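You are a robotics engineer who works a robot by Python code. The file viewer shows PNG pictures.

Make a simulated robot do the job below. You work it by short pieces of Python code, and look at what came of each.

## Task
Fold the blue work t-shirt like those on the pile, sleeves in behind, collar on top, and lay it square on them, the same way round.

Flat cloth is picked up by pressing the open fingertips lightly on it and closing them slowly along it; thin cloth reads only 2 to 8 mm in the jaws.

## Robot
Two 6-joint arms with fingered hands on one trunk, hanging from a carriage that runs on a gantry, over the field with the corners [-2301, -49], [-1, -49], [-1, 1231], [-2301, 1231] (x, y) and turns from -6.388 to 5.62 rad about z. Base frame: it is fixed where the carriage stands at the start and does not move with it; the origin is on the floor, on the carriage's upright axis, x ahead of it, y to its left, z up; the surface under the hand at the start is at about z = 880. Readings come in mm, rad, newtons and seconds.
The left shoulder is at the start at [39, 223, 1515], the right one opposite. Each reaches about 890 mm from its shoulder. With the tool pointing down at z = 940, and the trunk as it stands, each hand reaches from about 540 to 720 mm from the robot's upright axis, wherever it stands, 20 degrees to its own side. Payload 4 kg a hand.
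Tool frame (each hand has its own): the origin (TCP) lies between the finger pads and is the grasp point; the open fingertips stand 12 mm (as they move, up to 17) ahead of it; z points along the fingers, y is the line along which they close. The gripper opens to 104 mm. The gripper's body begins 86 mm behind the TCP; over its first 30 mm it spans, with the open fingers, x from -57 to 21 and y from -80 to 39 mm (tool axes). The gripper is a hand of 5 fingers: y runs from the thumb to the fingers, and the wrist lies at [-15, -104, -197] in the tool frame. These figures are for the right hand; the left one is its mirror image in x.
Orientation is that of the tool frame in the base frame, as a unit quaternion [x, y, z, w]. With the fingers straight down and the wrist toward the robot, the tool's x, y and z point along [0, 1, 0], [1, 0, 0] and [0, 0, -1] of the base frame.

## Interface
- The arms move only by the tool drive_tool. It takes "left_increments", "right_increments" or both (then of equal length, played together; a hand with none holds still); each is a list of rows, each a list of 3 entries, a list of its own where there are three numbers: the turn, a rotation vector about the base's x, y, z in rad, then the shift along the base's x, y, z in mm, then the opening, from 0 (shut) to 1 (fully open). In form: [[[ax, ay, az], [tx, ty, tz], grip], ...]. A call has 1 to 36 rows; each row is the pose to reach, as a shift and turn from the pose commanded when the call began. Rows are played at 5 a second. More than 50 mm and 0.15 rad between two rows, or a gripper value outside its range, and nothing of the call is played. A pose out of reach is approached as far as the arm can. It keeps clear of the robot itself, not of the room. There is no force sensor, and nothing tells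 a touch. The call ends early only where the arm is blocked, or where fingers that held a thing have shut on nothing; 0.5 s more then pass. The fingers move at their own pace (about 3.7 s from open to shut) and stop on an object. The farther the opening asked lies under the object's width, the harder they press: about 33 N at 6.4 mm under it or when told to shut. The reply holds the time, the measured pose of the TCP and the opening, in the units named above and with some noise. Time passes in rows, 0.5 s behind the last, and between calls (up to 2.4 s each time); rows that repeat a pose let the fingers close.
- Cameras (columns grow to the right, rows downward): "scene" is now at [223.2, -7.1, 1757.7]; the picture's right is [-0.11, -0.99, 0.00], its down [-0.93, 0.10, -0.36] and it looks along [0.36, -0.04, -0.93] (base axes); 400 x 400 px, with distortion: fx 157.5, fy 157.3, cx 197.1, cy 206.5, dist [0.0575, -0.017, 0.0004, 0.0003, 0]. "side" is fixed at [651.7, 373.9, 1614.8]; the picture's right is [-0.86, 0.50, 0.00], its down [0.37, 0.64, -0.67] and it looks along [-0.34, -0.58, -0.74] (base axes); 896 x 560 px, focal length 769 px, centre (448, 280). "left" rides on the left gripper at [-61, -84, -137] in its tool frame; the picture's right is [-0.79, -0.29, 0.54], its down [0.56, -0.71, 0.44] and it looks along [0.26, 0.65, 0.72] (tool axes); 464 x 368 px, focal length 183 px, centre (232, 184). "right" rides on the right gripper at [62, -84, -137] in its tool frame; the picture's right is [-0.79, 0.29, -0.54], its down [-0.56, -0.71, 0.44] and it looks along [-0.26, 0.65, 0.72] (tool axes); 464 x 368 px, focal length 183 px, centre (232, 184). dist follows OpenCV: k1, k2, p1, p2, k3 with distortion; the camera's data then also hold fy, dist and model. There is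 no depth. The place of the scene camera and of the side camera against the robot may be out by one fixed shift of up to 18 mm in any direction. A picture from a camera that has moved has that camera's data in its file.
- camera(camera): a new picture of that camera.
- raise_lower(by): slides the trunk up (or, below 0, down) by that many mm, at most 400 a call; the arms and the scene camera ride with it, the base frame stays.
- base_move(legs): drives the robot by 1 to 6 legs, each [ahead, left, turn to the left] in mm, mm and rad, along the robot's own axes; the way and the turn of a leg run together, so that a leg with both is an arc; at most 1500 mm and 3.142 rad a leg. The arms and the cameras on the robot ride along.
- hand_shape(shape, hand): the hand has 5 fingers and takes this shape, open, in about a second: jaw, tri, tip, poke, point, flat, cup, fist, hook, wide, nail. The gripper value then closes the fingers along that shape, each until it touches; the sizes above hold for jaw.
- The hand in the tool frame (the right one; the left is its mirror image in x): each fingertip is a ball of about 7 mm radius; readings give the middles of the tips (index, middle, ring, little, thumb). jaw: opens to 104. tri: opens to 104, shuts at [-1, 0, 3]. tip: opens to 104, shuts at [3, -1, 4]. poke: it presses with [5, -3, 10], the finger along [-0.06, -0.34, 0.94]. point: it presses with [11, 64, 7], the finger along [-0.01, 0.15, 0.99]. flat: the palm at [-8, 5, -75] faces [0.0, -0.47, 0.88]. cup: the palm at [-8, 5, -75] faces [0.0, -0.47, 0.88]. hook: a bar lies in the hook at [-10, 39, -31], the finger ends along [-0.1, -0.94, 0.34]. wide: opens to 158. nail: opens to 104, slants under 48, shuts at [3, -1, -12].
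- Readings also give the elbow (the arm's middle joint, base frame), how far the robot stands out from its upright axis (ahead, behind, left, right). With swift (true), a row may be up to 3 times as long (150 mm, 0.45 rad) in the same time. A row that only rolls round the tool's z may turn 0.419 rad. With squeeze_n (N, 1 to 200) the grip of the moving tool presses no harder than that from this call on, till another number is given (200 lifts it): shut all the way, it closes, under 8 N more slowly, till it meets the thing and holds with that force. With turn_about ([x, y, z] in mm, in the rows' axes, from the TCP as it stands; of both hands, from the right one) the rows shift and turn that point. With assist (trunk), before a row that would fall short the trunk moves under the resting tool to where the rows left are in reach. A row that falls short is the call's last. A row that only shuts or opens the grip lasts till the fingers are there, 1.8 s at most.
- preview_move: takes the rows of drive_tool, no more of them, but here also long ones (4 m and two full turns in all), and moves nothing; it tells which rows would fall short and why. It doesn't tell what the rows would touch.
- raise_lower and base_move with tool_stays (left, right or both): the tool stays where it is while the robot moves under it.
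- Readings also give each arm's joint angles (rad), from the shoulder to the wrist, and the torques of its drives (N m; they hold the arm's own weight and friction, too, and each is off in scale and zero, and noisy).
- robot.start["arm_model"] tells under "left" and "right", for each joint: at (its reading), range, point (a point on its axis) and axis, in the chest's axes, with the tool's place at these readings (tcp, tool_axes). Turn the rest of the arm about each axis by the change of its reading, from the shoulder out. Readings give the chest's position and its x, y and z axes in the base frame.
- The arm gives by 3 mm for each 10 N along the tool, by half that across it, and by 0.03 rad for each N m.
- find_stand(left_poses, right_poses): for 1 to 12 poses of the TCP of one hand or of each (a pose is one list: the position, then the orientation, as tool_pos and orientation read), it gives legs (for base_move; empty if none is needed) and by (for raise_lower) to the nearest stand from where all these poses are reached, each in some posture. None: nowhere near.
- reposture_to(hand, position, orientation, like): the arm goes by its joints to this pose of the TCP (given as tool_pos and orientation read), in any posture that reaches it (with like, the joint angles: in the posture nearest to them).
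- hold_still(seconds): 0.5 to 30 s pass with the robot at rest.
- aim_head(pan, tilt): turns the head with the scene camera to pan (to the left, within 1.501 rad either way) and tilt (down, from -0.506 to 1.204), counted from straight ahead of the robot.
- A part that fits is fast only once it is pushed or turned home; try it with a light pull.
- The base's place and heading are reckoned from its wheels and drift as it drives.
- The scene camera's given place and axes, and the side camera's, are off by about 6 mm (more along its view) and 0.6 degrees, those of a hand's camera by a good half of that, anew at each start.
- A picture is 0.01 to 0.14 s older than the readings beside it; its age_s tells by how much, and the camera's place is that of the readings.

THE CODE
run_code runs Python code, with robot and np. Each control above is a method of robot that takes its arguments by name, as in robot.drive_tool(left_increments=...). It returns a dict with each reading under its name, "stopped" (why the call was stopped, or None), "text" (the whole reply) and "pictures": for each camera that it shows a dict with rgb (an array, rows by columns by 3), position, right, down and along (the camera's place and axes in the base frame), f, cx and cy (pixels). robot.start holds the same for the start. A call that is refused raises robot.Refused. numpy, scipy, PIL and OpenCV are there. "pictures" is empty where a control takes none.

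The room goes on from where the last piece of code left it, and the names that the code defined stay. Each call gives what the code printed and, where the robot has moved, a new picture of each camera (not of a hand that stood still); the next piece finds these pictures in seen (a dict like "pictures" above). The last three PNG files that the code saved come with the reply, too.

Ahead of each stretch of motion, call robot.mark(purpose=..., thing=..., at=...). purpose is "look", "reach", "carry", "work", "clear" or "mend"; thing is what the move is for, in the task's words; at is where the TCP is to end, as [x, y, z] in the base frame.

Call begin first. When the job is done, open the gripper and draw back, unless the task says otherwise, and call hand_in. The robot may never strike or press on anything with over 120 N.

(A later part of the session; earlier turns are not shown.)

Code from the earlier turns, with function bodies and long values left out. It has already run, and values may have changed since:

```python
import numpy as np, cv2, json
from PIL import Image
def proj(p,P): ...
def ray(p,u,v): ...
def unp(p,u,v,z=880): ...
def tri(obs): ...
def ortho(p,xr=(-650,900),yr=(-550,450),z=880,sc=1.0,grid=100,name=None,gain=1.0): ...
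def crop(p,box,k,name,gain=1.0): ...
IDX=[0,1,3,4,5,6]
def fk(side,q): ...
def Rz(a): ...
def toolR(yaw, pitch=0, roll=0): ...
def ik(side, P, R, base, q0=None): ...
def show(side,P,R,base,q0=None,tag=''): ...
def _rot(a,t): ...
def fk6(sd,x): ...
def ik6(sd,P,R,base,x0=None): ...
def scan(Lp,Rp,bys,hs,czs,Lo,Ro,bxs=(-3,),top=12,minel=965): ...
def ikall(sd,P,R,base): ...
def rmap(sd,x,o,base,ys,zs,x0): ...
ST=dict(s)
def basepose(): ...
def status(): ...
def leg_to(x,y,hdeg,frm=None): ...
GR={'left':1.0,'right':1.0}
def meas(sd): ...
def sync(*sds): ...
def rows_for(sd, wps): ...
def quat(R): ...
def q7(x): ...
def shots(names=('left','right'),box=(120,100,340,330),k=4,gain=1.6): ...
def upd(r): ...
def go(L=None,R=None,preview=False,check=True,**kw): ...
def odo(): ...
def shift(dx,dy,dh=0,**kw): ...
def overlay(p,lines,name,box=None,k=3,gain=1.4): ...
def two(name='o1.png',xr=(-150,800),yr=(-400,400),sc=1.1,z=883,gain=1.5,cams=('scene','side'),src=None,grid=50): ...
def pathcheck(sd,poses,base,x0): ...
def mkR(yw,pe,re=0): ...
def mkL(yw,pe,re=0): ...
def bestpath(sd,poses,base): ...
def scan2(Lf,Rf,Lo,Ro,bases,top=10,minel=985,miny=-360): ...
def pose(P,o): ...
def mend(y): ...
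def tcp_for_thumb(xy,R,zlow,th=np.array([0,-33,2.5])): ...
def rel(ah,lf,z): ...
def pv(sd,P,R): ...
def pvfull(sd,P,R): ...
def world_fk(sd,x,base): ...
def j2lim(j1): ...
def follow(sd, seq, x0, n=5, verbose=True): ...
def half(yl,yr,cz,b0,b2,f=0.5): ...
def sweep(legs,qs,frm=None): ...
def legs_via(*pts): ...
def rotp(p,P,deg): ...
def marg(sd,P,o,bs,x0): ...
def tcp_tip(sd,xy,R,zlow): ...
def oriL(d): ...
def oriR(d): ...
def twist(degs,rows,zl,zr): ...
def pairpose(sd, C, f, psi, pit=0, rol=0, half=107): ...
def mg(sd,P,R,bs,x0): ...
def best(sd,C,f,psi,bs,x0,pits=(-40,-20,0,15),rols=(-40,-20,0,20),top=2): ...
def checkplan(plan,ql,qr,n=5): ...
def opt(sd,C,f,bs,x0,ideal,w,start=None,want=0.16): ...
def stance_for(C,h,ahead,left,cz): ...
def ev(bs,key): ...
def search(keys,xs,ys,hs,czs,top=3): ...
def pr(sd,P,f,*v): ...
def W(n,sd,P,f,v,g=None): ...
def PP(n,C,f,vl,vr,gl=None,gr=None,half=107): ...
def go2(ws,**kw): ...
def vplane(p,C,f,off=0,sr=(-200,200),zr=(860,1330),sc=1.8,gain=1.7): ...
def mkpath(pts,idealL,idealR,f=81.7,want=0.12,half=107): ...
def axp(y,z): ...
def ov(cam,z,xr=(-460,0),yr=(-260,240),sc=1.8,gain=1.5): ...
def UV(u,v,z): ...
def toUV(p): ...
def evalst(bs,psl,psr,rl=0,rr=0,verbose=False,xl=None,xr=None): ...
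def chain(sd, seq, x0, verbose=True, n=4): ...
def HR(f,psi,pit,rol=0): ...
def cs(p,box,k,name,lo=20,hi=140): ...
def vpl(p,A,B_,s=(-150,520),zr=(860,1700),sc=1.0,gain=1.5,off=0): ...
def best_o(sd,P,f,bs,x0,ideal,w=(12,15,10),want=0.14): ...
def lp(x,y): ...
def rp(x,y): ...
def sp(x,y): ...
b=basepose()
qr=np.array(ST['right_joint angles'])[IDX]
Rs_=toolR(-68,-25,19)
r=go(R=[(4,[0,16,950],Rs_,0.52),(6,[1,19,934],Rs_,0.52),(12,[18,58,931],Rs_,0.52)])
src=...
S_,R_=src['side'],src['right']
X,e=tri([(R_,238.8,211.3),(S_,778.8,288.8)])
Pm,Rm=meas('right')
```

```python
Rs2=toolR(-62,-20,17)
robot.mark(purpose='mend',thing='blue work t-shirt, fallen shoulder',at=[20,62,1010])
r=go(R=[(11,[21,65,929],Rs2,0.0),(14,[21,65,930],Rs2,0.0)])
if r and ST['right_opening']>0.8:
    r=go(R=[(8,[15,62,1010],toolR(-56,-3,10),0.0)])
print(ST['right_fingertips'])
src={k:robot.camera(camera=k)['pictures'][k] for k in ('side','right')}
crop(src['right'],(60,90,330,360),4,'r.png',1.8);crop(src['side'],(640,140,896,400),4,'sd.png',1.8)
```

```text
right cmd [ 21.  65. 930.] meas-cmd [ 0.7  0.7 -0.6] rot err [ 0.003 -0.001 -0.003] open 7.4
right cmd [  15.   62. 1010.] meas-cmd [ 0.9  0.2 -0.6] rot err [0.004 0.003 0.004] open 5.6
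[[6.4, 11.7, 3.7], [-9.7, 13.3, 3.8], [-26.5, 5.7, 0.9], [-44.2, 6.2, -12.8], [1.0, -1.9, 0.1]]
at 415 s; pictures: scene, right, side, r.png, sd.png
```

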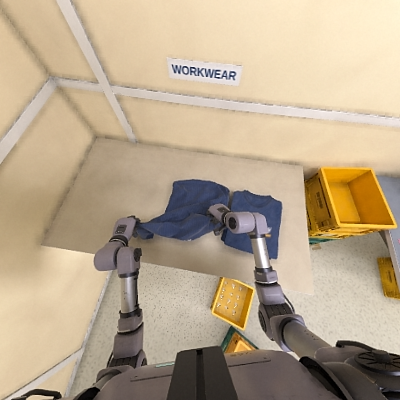

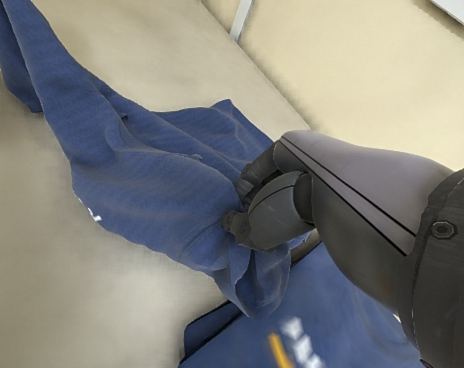

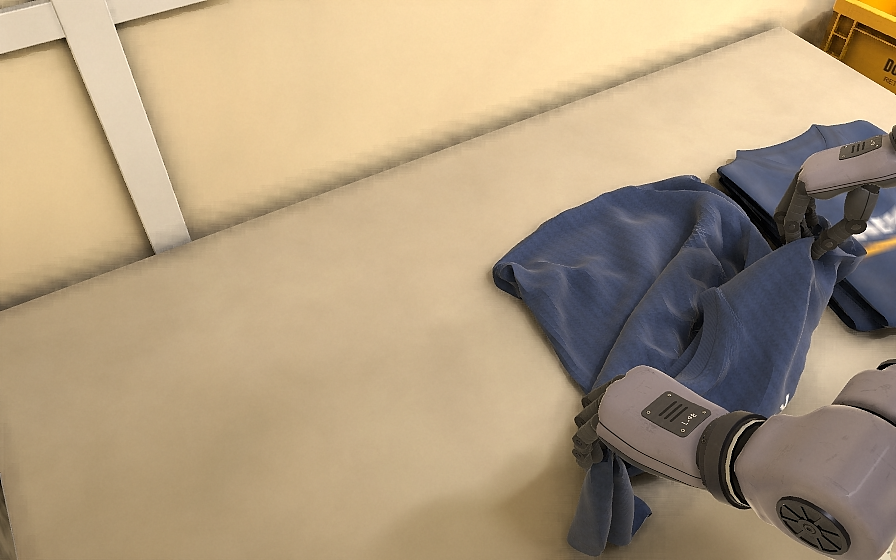

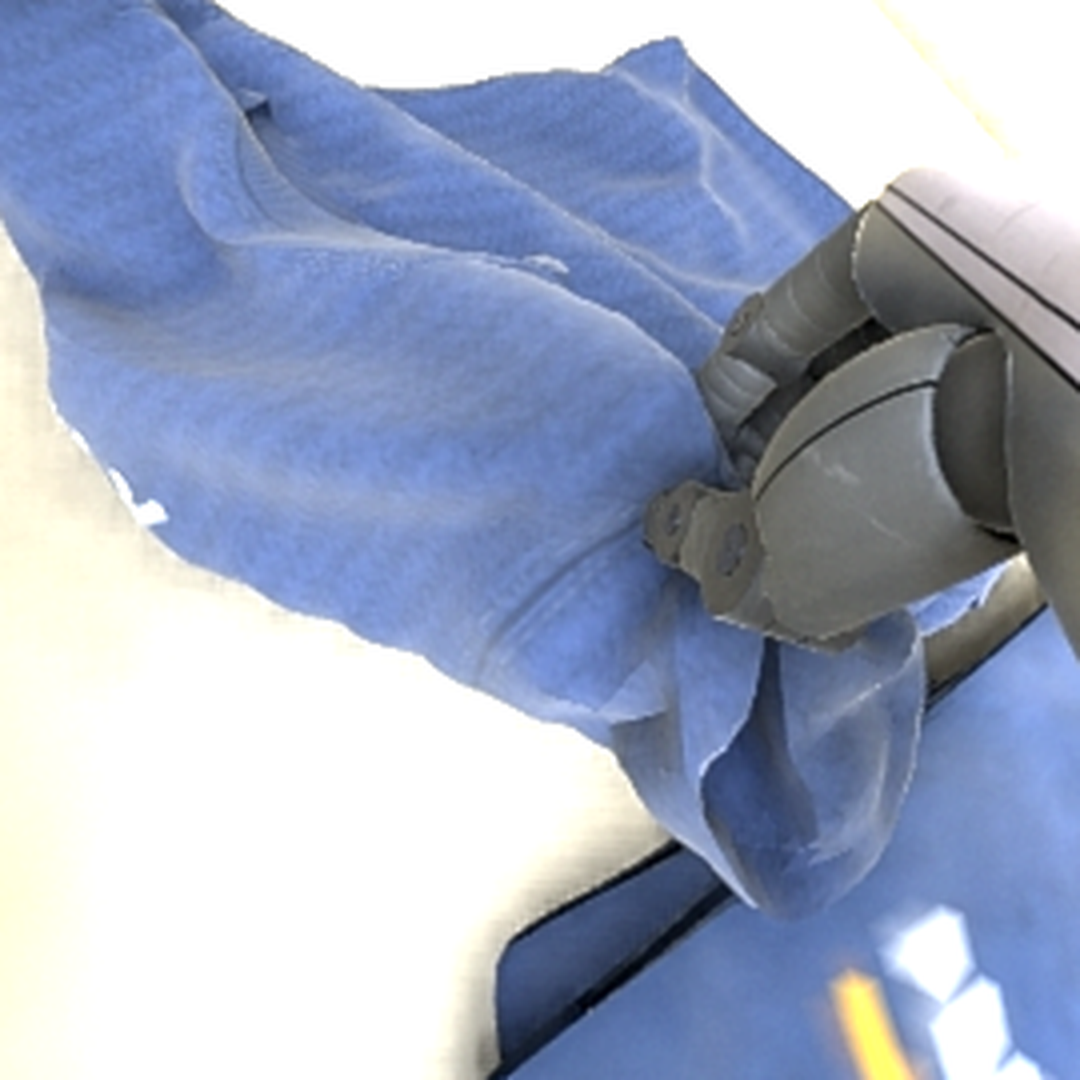

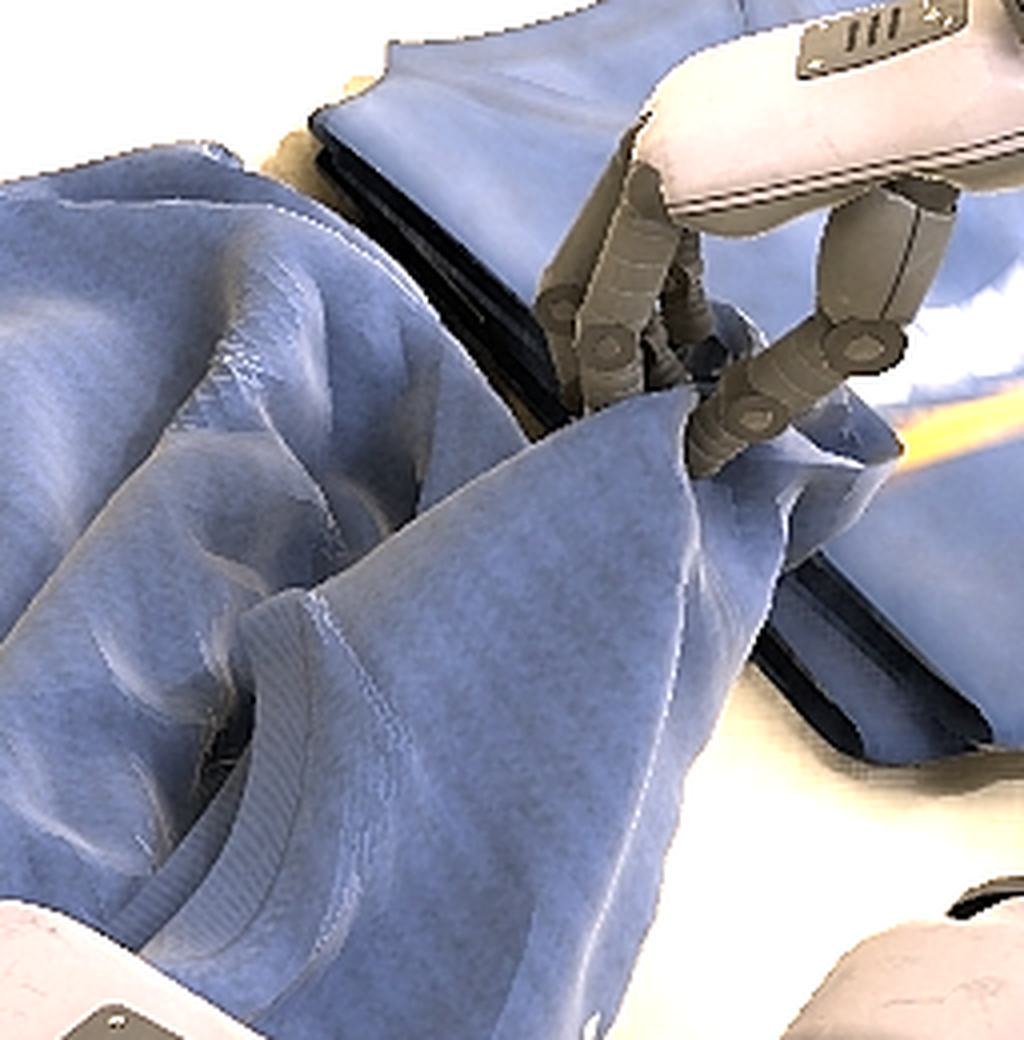

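```python
b=basepose();ql=np.array(ST['left_joint angles'])[IDX];qr=np.array(ST['right_joint angles'])[IDX];f_=b[2]
Lw=[(8,rel(500,265,1160),HR(f_,-7,20,0),0.0),(16,rel(560,280,1330),HR(f_,-7,38,0),0.0),(23,rel(600,285,1440),HR(f_,-7,50,0),0.0)]
Rw=[(8,rel(500,-125,1180),HR(f_,25,18,8),0.0),(16,rel(560,-130,1360),HR(f_,27,38,6),0.0),(23,rel(600,-130,1470),HR(f_,28,52,6),0.0)]
ml,_=chain('left',[(w[1],w[2],b) for w in Lw],ql);mr,_=chain('right',[(w[1],w[2],b) for w in Rw],qr)
if min(ml+mr)>0.03:
    robot.mark(purpose='mend',thing='blue work t-shirt',at=[284,-10,1560])
    r=go(L=Lw,R=Rw)
    if r and not r['stopped']:
        r=upd(robot.raise_lower(by=120))
        r=upd(robot.base_move(legs=legs_via((-4,590,-90))));sync();status()
        src={k:robot.camera(camera=k)['pictures'][k] for k in ('scene','side','left','right')}
        crop(src['scene'],(40,60,320,340),3,'sc.png',1.4)
```

```text
l [ 387.   93. 1160.] [  -4.  502.  -74. 1501.] m 0.30 [-0.01  0.04  2.21  0.1  -1.21 -0.1 ] elb [ 241.  504. 1156.] miny 212
l [ 418.   40. 1330.] [  -4.  502.  -74. 1501.] m 0.21 [ 0.26  0.14  2.3   0.15 -1.25 -0.02] elb [ 299.  424. 1179.] miny 189
l [ 434.    3. 1440.] [  -4.  502.  -74. 1501.] m 0.22 [ 0.49  0.16  2.24  0.16 -1.21 -0.02] elb [ 324.  359. 1215.] miny 164
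r [  12.  -13. 1180.] [  -4.  502.  -74. 1501.] m 0.13 [ 0.09  0.19  2.09 -2.65  1.22  2.88] elb [-253.  327. 1167.] miny 69
r [  23.  -72. 1360.] [  -4.  502.  -74. 1501.] m 0.10 [ 0.42  0.2   2.19 -2.69  1.29  2.89] elb [-229.  226. 1205.] miny 46
r [  34. -111. 1470.] [  -4.  502.  -74. 1501.] m 0.12 [ 0.63  0.17  2.12 -2.72  1.21  2.83] elb [-202.  172. 1243.] miny 24
left cmd [ 433.6    2.6 1440. ] meas-cmd [ 0.6  0.7 -1. ] rot err [0.001 0.    0.002] open 4.0
right cmd [  34.4 -110.8 1470. ] meas-cmd [ 0.6  0.5 -1.6] rot err [-0.002  0.    -0.   ] open 4.1
left [274.7, -10.7, 1558.8] open 4.0 q [ 0.489  0.155  2.241  0.166 -1.204 -0.023] elbow [267.0, 363.0, 1334.0] tq [13.41  1.99  6.7  -0.46  1.31  0.04]
right [-140.4, -9.3, 1588.8] open 4.1 q [ 0.621  0.168  2.128 -2.721  1.206  2.833] elbow [-290.0, 328.0, 1362.0] tq [22.02  1.03  3.27  0.36 -1.2   0.  ]
base [-7.2, 587.6, -1.576] chest [-9.1, 589.9, 1620.2] t 425.1
at 426 s; pictures: scene, right, left, side, sc.png
```

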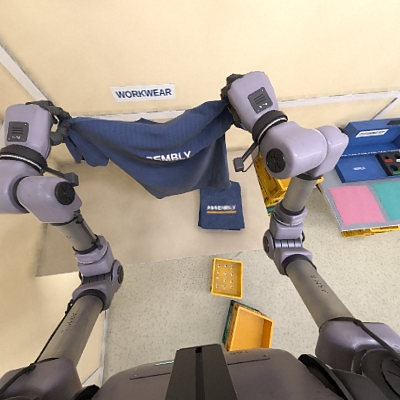

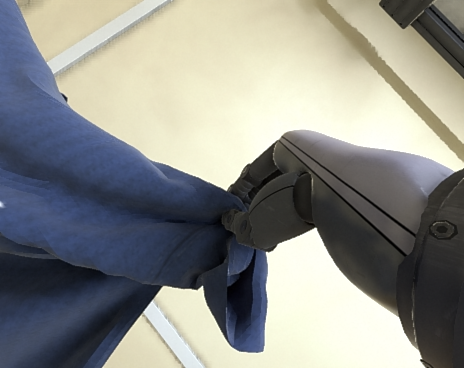

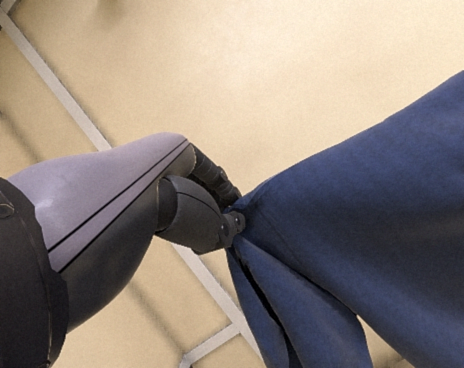

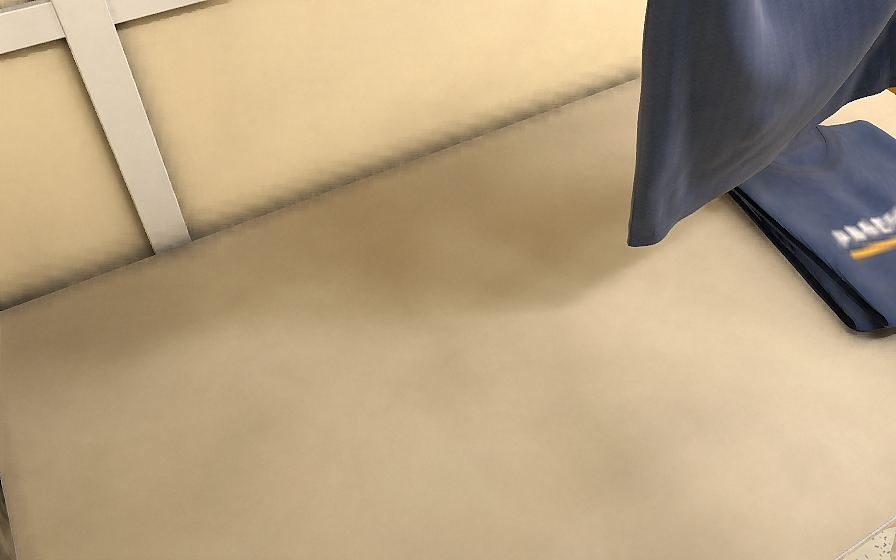

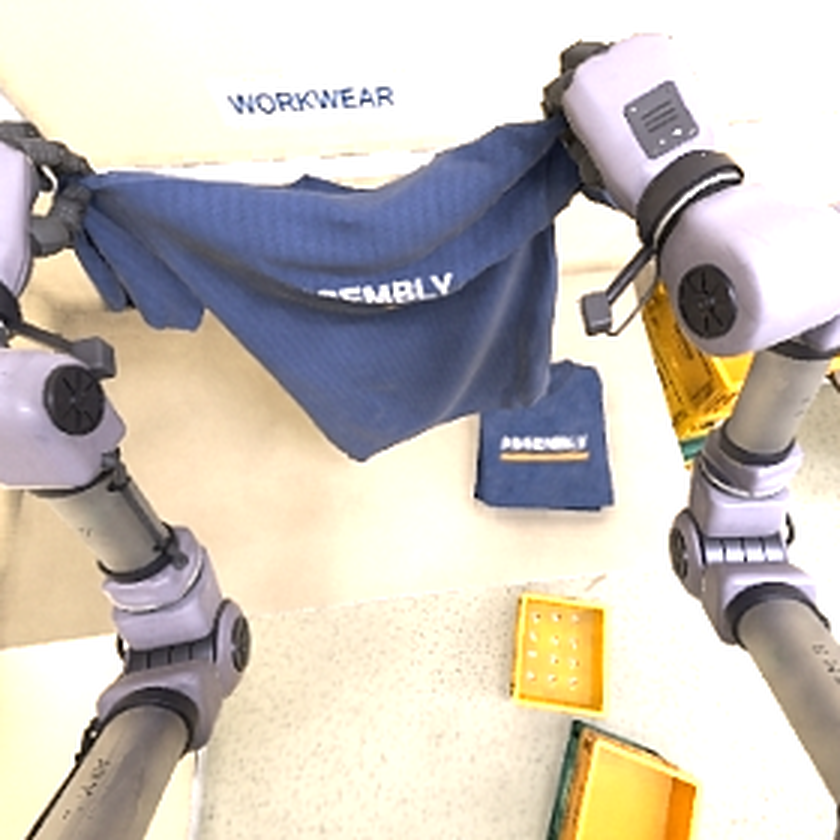

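```python
S_,L_,R_,C_=src['side'],src['left'],src['right'],src['scene']
cs(R_,(100,150,320,368),4,'r.png',15,115)
cs(C_,(170,70,290,210),7,'sc.png',20,130)
print(ST['right_fingertips'],ST['left_fingertips'])
```

```text
[[6.2, 13.4, 4.8], [-9.5, 12.9, 5.4], [-26.0, 5.1, 0.5], [-43.8, 4.4, -12.1], [1.7, -0.7, -1.8]] [[-7.0, 12.7, 4.7], [10.0, 11.1, 4.6], [26.4, 5.8, 0.0], [44.3, 6.2, -11.2], [-0.1, 2.4, -1.5]]
at 426 s; pictures: r.png, sc.png
```

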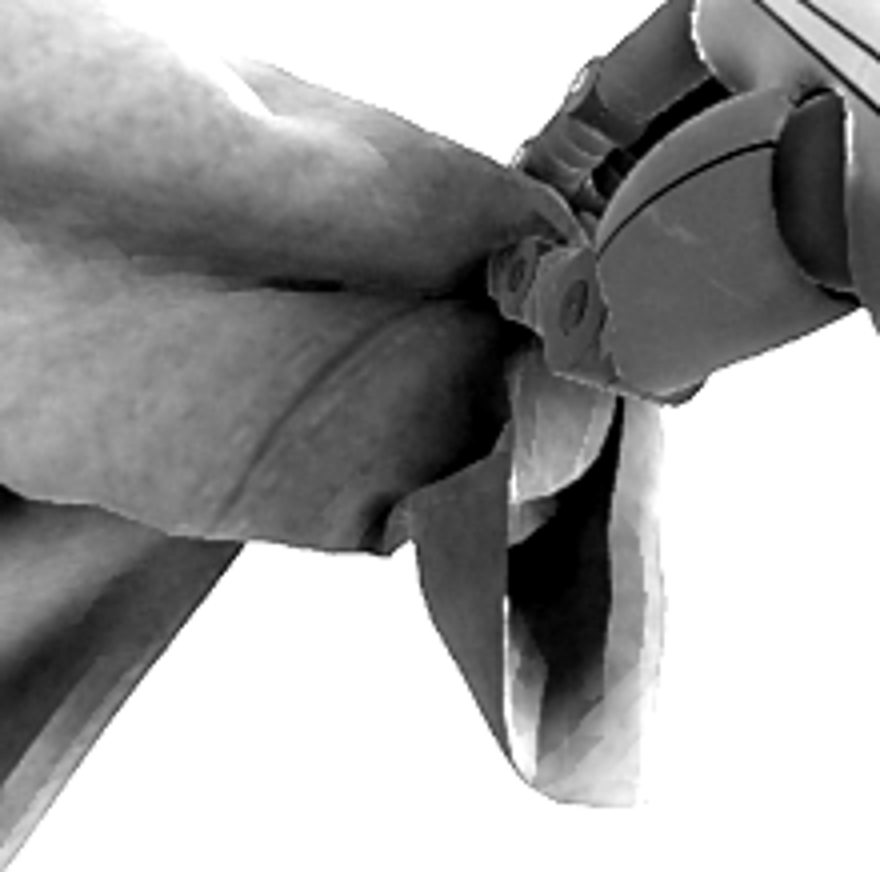

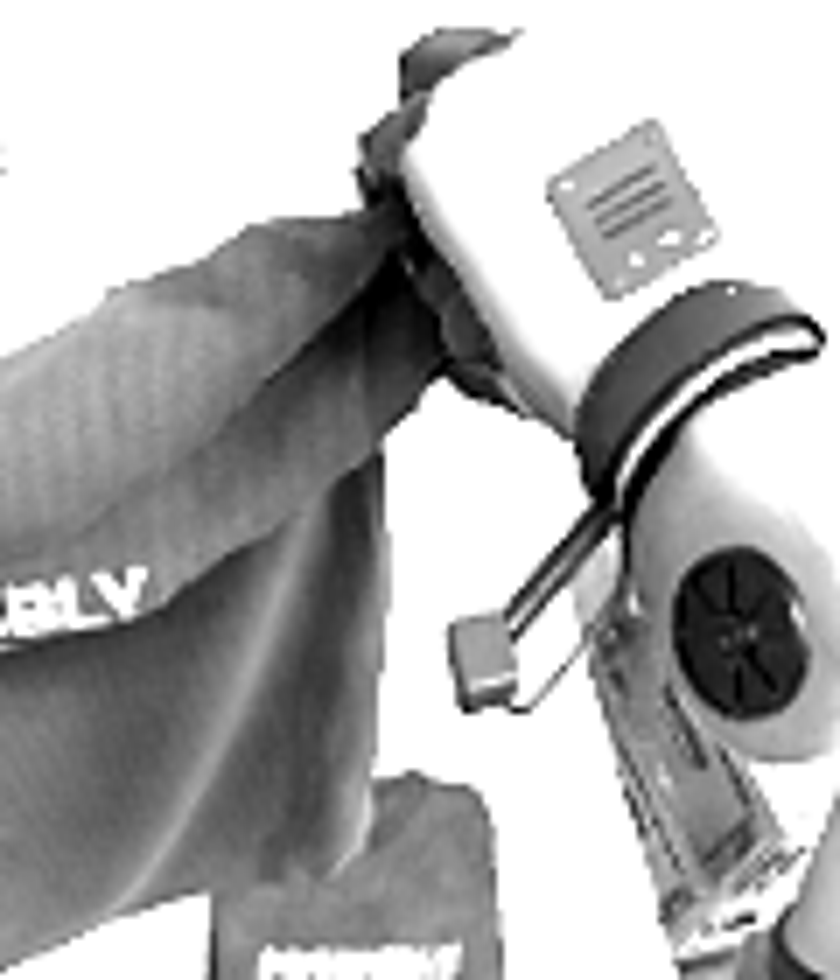

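```python
robot.mark(purpose='mend',thing='blue work t-shirt, caught underarm',at=[-110,-9,1589])
def jig(sd,dz,dx=0,**kw):
    rows=[[[0,0,0],[float(dx*min(1,(i+1)/3)),0,float(z)],0.0] for i,z in enumerate(dz)]
    r=upd(robot.drive_tool(**{sd+'_increments':rows},**kw));sync(sd);return r
r=jig('right',[0,0,-40,-110,0,0,-110,0,0,0],dx=30,swift=True,squeeze_n=2)
print(ST['right_opening'],ST['right_fingertips'],ST['left_opening'])
src={k:robot.camera(camera=k)['pictures'][k] for k in ('scene','right')}
crop(src['scene'],(40,60,320,340),3,'sc.png',1.4)
```

```text
3.1 [[6.2, 8.2, 3.0], [-9.9, 7.9, 4.4], [-25.8, 2.8, 1.0], [-44.3, 3.5, -12.3], [1.0, -8.2, 2.5]] 4.0
at 429 s; pictures: scene, right, side, sc.png
```

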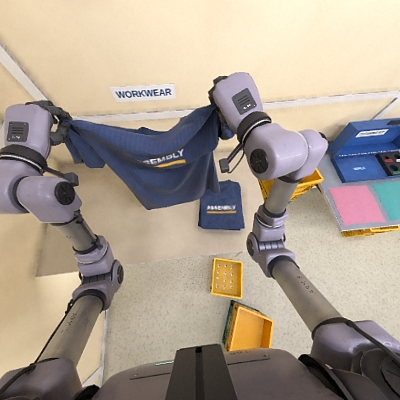

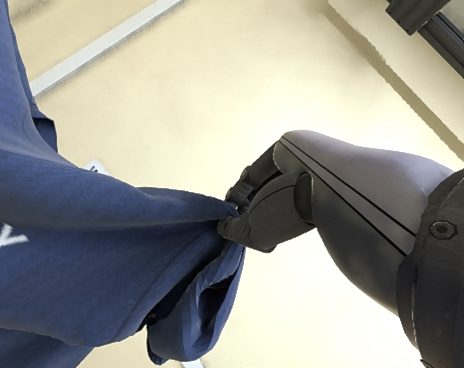

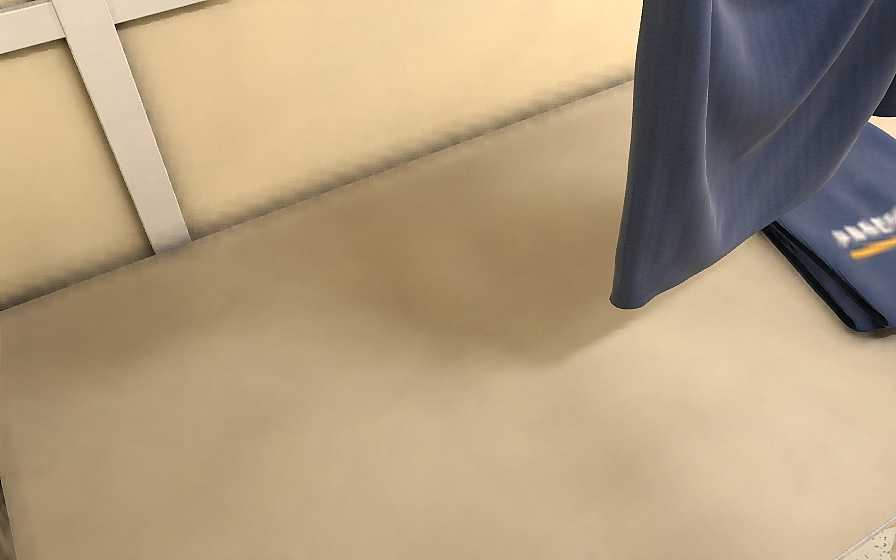

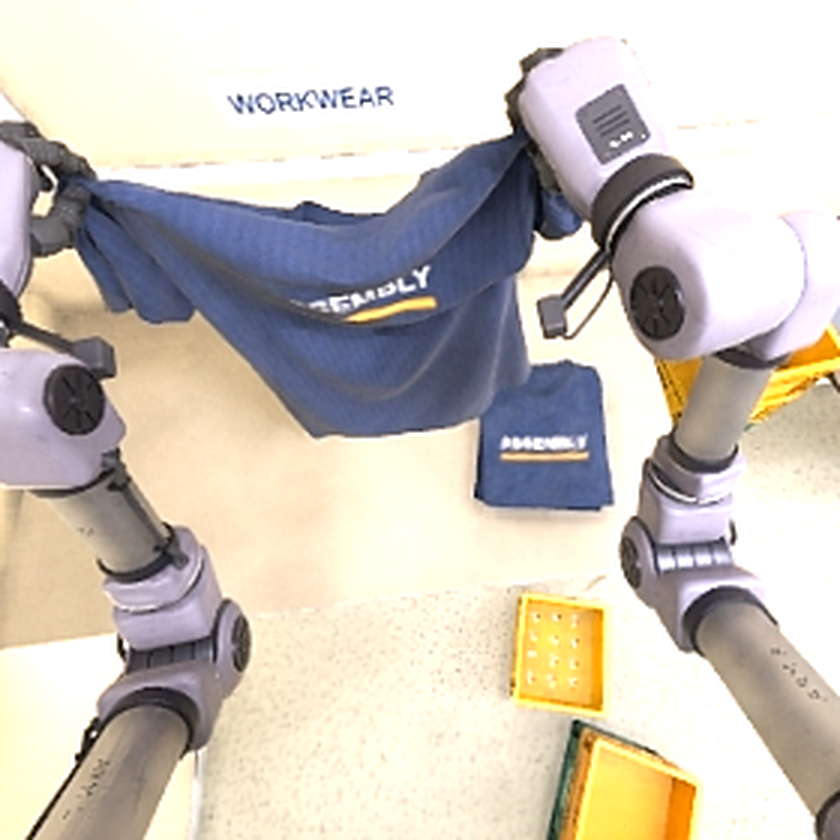

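```python
src={k:robot.camera(camera=k)['pictures'][k] for k in ('scene','right','side')}
S_,R_,C_=src['side'],src['right'],src['scene']
cs(R_,(120,160,300,368),5,'r.png',10,105)
PLp,PRp=meas('left')[0],meas('right')[0]
Image.fromarray(np.hstack([vpl(C_,PLp,PRp,s=(-150,600)),vpl(S_,PLp,PRp,s=(-150,600))])).save('o1.png')
```

```text
at 432 s; pictures: r.png, o1.png
```

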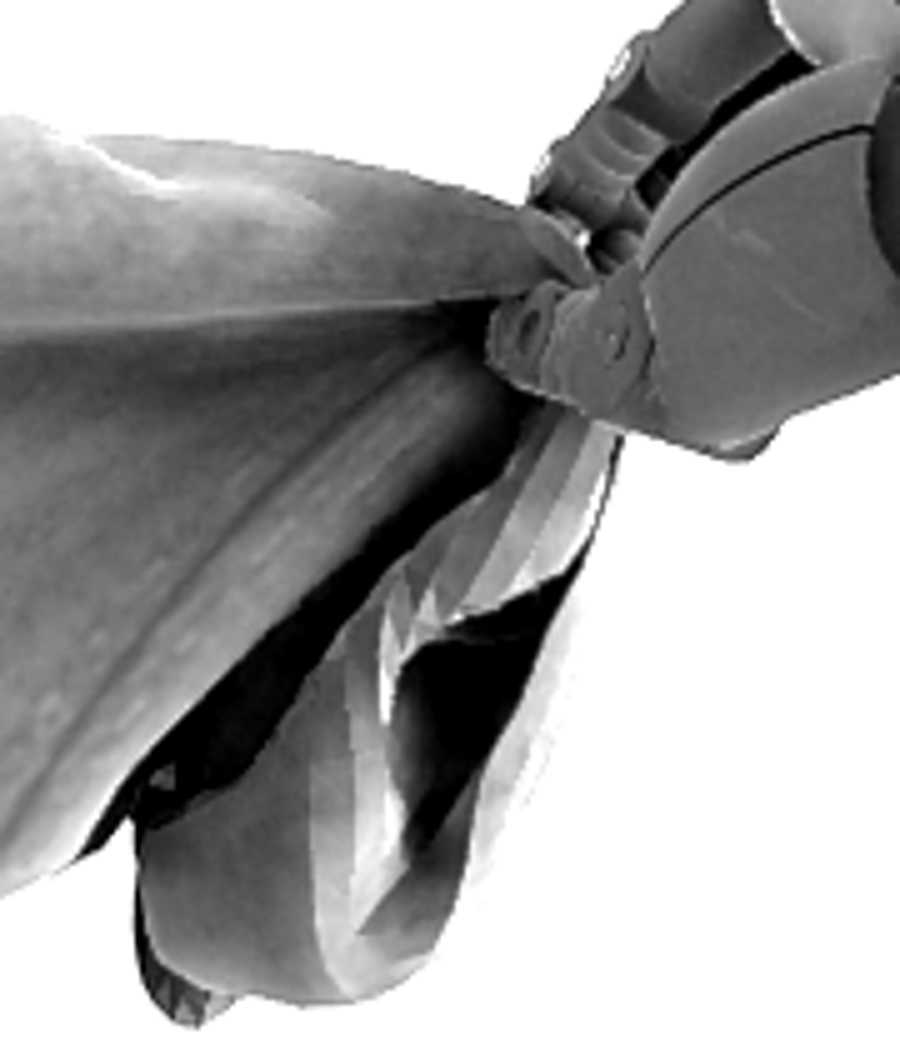

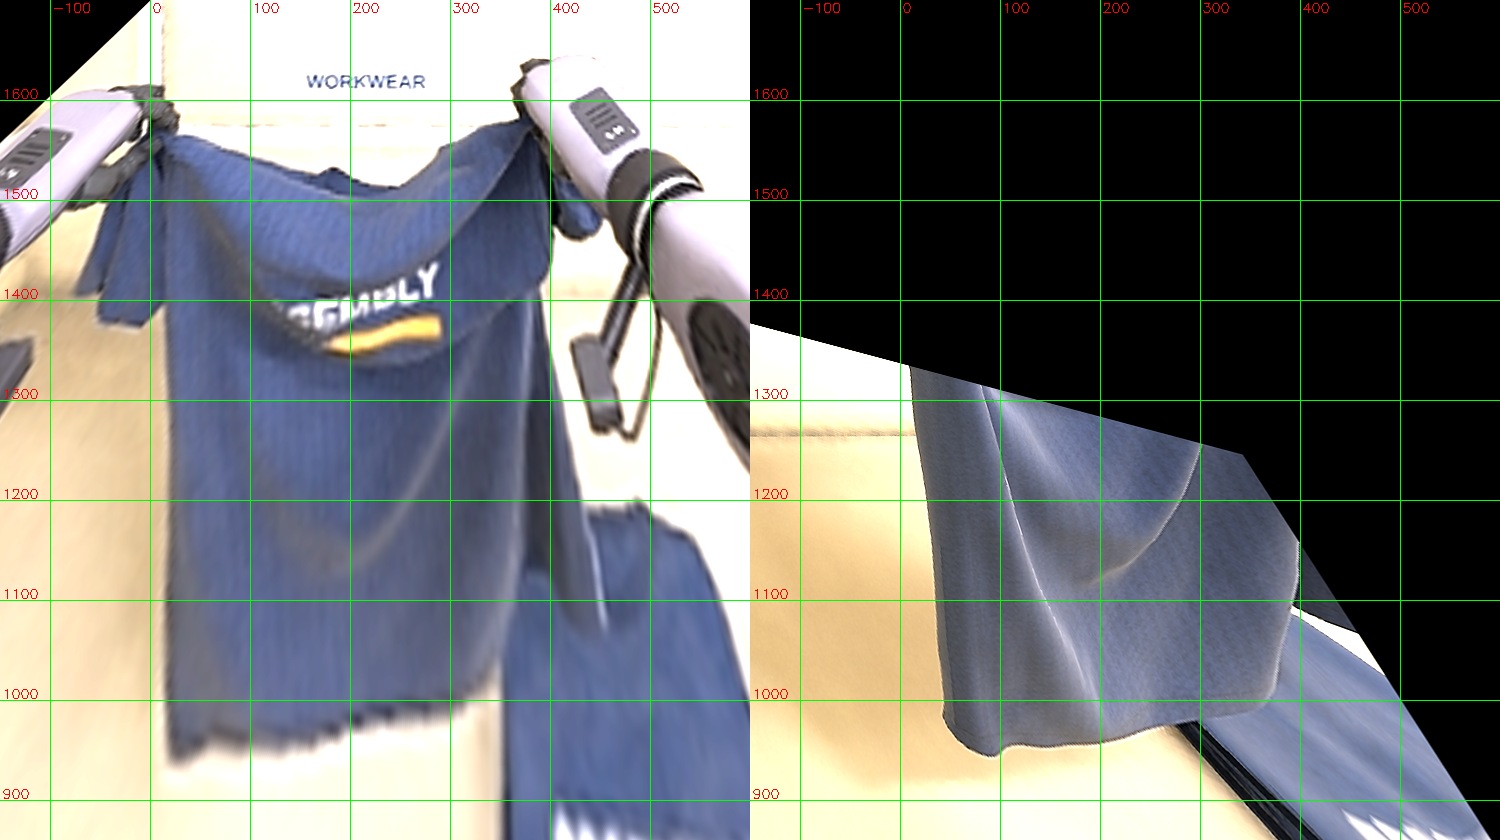

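```python
r=jig('right',[-50,-110,0,0,-110,0,0],swift=True,squeeze_n=2)
print(ST['right_opening'],ST['right_fingertips'],ST['left_opening'])
src={k:robot.camera(camera=k)['pictures'][k] for k in ('scene','right','side')}
S_,R_,C_=src['side'],src['right'],src['scene']
cs(R_,(120,160,300,368),5,'r.png',10,105)
PLp,PRp=meas('left')[0],meas('right')[0]
Image.fromarray(np.hstack([vpl(C_,PLp,PRp,s=(-150,600)),vpl(S_,PLp,PRp,s=(-150,600))])).save('o1.png')
```

```text
3.1 [[6.2, 8.2, 3.0], [-9.9, 7.9, 4.4], [-25.8, 2.8, 1.0], [-44.3, 3.5, -12.3], [1.0, -8.4, 2.5]] 4.0
at 434 s; pictures: scene, side, r.png, o1.png
```

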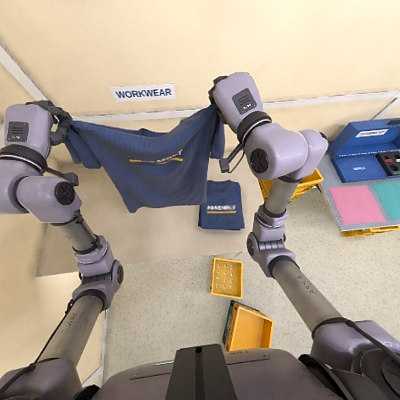

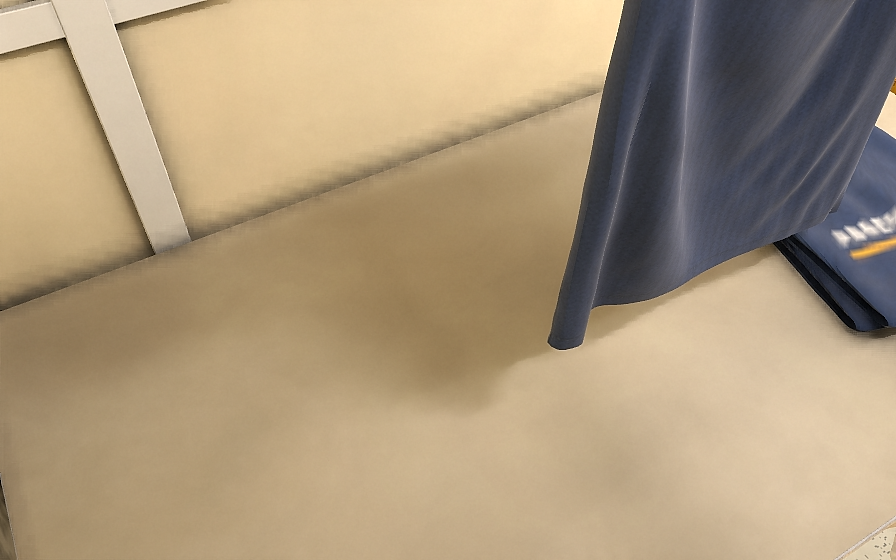

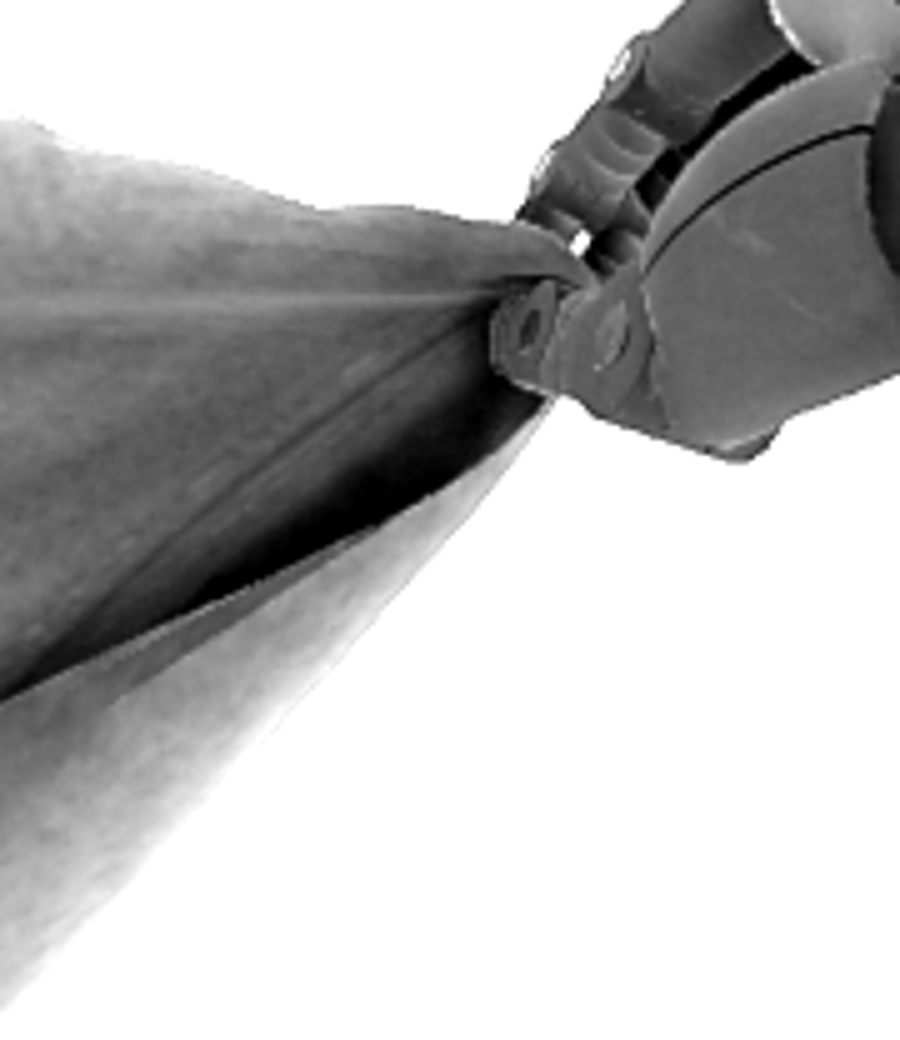

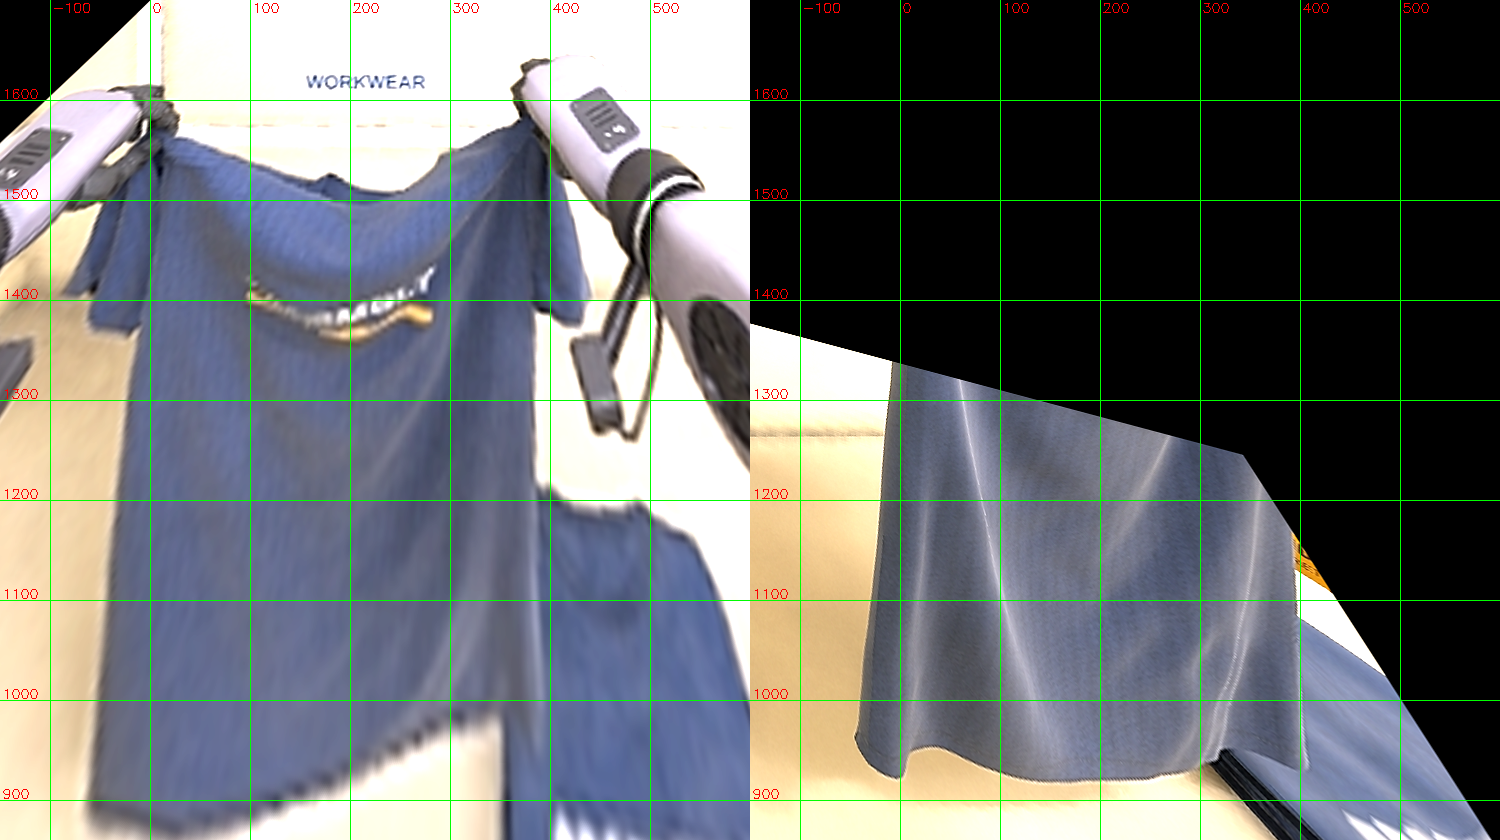

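```python
sync();GR['right']=0.0
robot.mark(purpose='mend',thing='blue work t-shirt',at=[366,-200,1545])
r=go(L=[(3,meas('left')[0].tolist(),meas('left')[1],0.0),(17,[366,-200,1545],HR(-90,-7,55,0),0.0)],R=[(3,meas('right')[0].tolist(),meas('right')[1],0.0),(17,[-52,-200,1570],HR(-90,29,60,6),0.0)],squeeze_n=200)
if r:
    status();print(ST['right_fingertips']);src={k:robot.camera(camera=k)['pictures'][k] for k in ('scene','side','left','right')}
    S_,R_,C_=src['side'],src['right'],src['scene'];PLp,PRp=meas('left')[0],meas('right')[0]
    Image.fromarray(np.hstack([vpl(C_,PLp,PRp,s=(-150,600)),vpl(S_,PLp,PRp,s=(-150,600))])).save('o1.png')
```

```text
left cmd [ 366. -200. 1545.] meas-cmd [0.1 0.5 0.1] rot err [ 0.004  0.002 -0.001] open 4.0
right cmd [ -52. -200. 1570.] meas-cmd [ 0.6  0.  -0.8] rot err [0.002 0.003 0.005] open 1.4
left [366.1, -199.5, 1545.1] open 4.0 q [ 0.827  0.284  1.401  0.466 -0.648 -0.272] elbow [310.0, 286.0, 1419.0] tq [19.91  2.32  9.27 -0.71  1.27  0.05]
right [-51.4, -200.0, 1569.2] open 1.4 q [ 0.869 -0.131  1.265 -2.742  0.536  2.388] elbow [-188.0, 270.0, 1423.0] tq [29.66 -2.96  6.5   1.19 -1.06 -0.05]
base [-7.2, 587.9, -1.576] chest [-9.1, 590.2, 1620.2] t 438.7
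[[6.2, 8.2, 3.0], [-9.7, 7.2, 2.7], [-25.8, 2.8, 1.0], [-44.3, 3.5, -12.3], [-1.5, -3.3, 1.0]]
at 440 s; pictures: scene, right, left, side, o1.png
```

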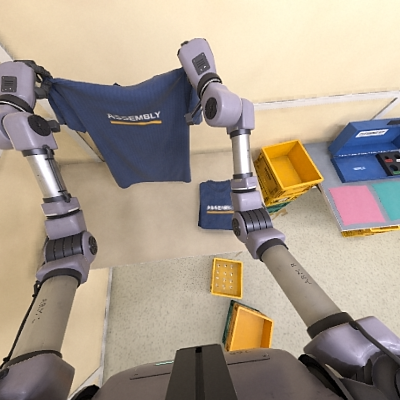

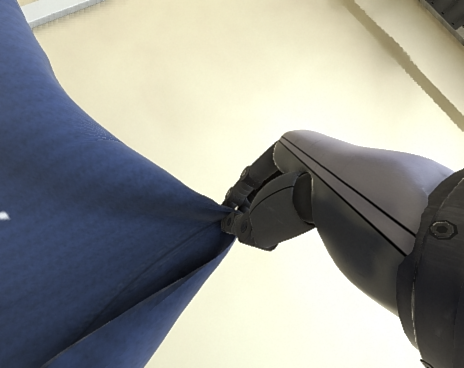

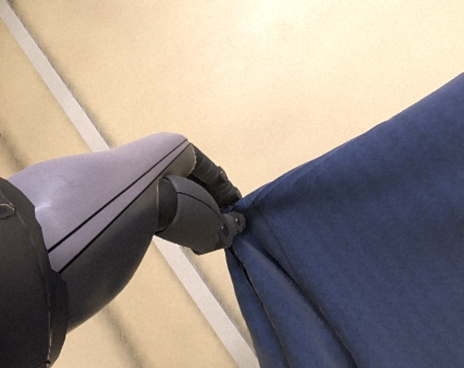

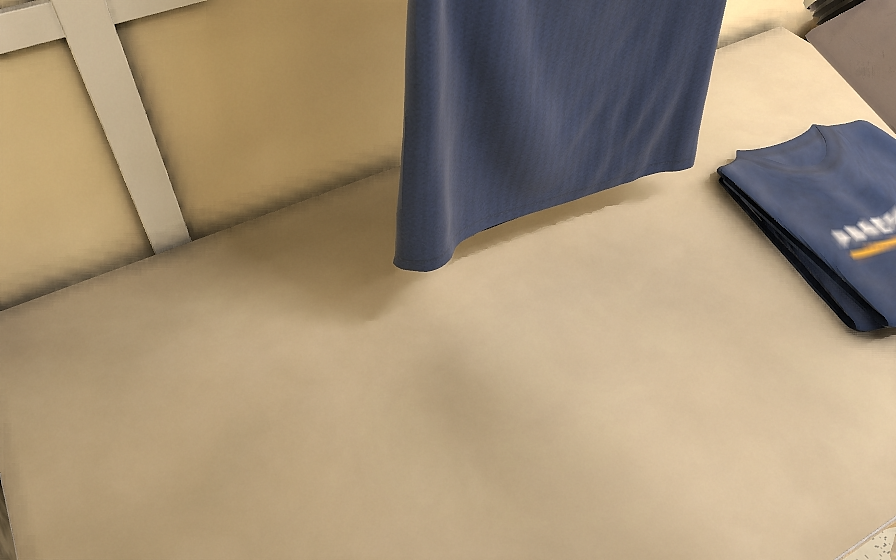

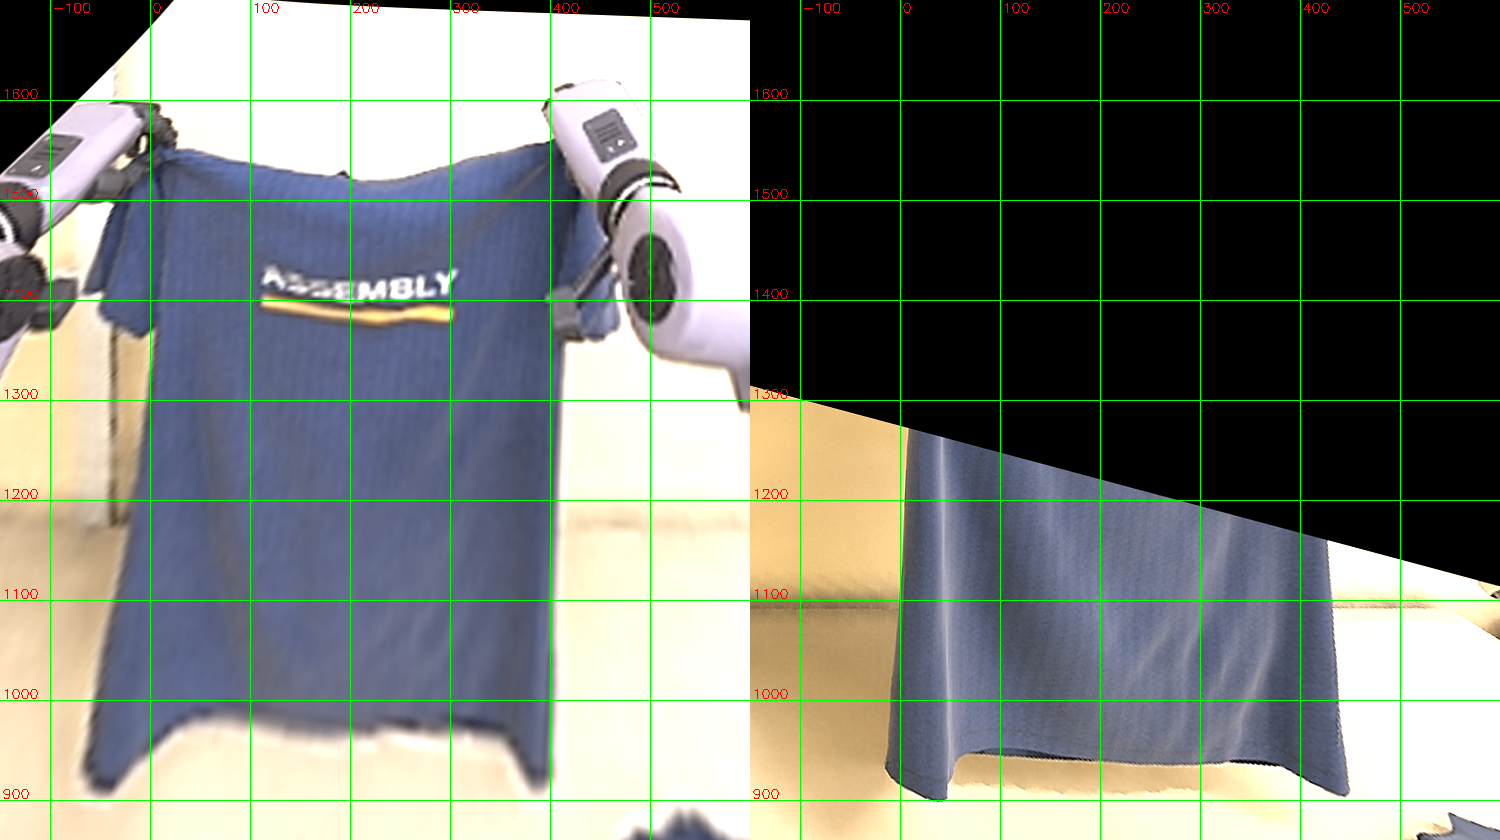

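```python
b=basepose();ql=np.array(ST['left_joint angles'])[IDX];qr=np.array(ST['right_joint angles'])[IDX]
pts_=[(4,-180,1515,-3,(-7,54,0),(30,58,7)),(11,-70,1412,-25,(-7,48,0),(31,50,7)),(18,50,1300,-28,(-7,40,0),(32,42,9)),(26,172,1188,-28,(-7,30,0),(32,34,9)),(28,172,1184,-28,(-7,30,0),(32,34,9)),(35,75,1115,-28,(-7,22,0),(31,28,8))]
Lw=[(n_,[362+dx,y,z-40],HR(-90,*vl),0.0) for n_,y,z,dx,vl,vr in pts_];Rw=[(n_,[-52+dx,y,z],HR(-90,*vr),0.0) for n_,y,z,dx,vl,vr in pts_]
ml,_=chain('left',[(w[1],w[2],b) for w in Lw],ql,verbose=False);mr,_=chain('right',[(w[1],w[2],b) for w in Rw],qr,verbose=False);print(ml,mr)
robot.mark(purpose='work',thing='blue work t-shirt, half fold',at=[334,75,1075])
r=go(L=Lw,R=Rw)
if r:
    status();src={k:robot.camera(camera=k)['pictures'][k] for k in ('scene','side','left','right')}
    two('o1.png',xr=(-250,450),yr=(-330,300),sc=1.3,z=884,src=src)
```

```text
[0.46, 0.47, 0.35, 0.2, 0.19, 0.25] [0.18, 0.17, 0.2, 0.13, 0.12, 0.17]
left cmd [ 334.   75. 1075.] meas-cmd [ 0.6 -0.1  0.2] rot err [-0.003  0.003 -0.005] open 4.0
right cmd [ -80.   75. 1115.] meas-cmd [0.9 0.3 0.1] rot err [0.003 0.001 0.001] open 1.6
left [334.6, 74.9, 1075.2] open 4.0 q [-0.086  0.241  1.576  0.412 -0.468 -0.25 ] elbow [296.0, 548.0, 1285.0] tq [ 7.17  4.55  9.14 -0.83  1.06  0.  ]
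right [-79.1, 75.3, 1115.1] open 1.6 q [-0.079 -0.08   1.466 -2.267  0.466  1.927] elbow [-205.0, 547.0, 1276.0] tq [10.01 -2.89  6.41  1.23 -0.49 -0.04]
base [-7.2, 587.9, -1.576] chest [-9.1, 590.1, 1620.2] t 448.1
at 449 s; pictures: scene, right, left, side, o1.png
```

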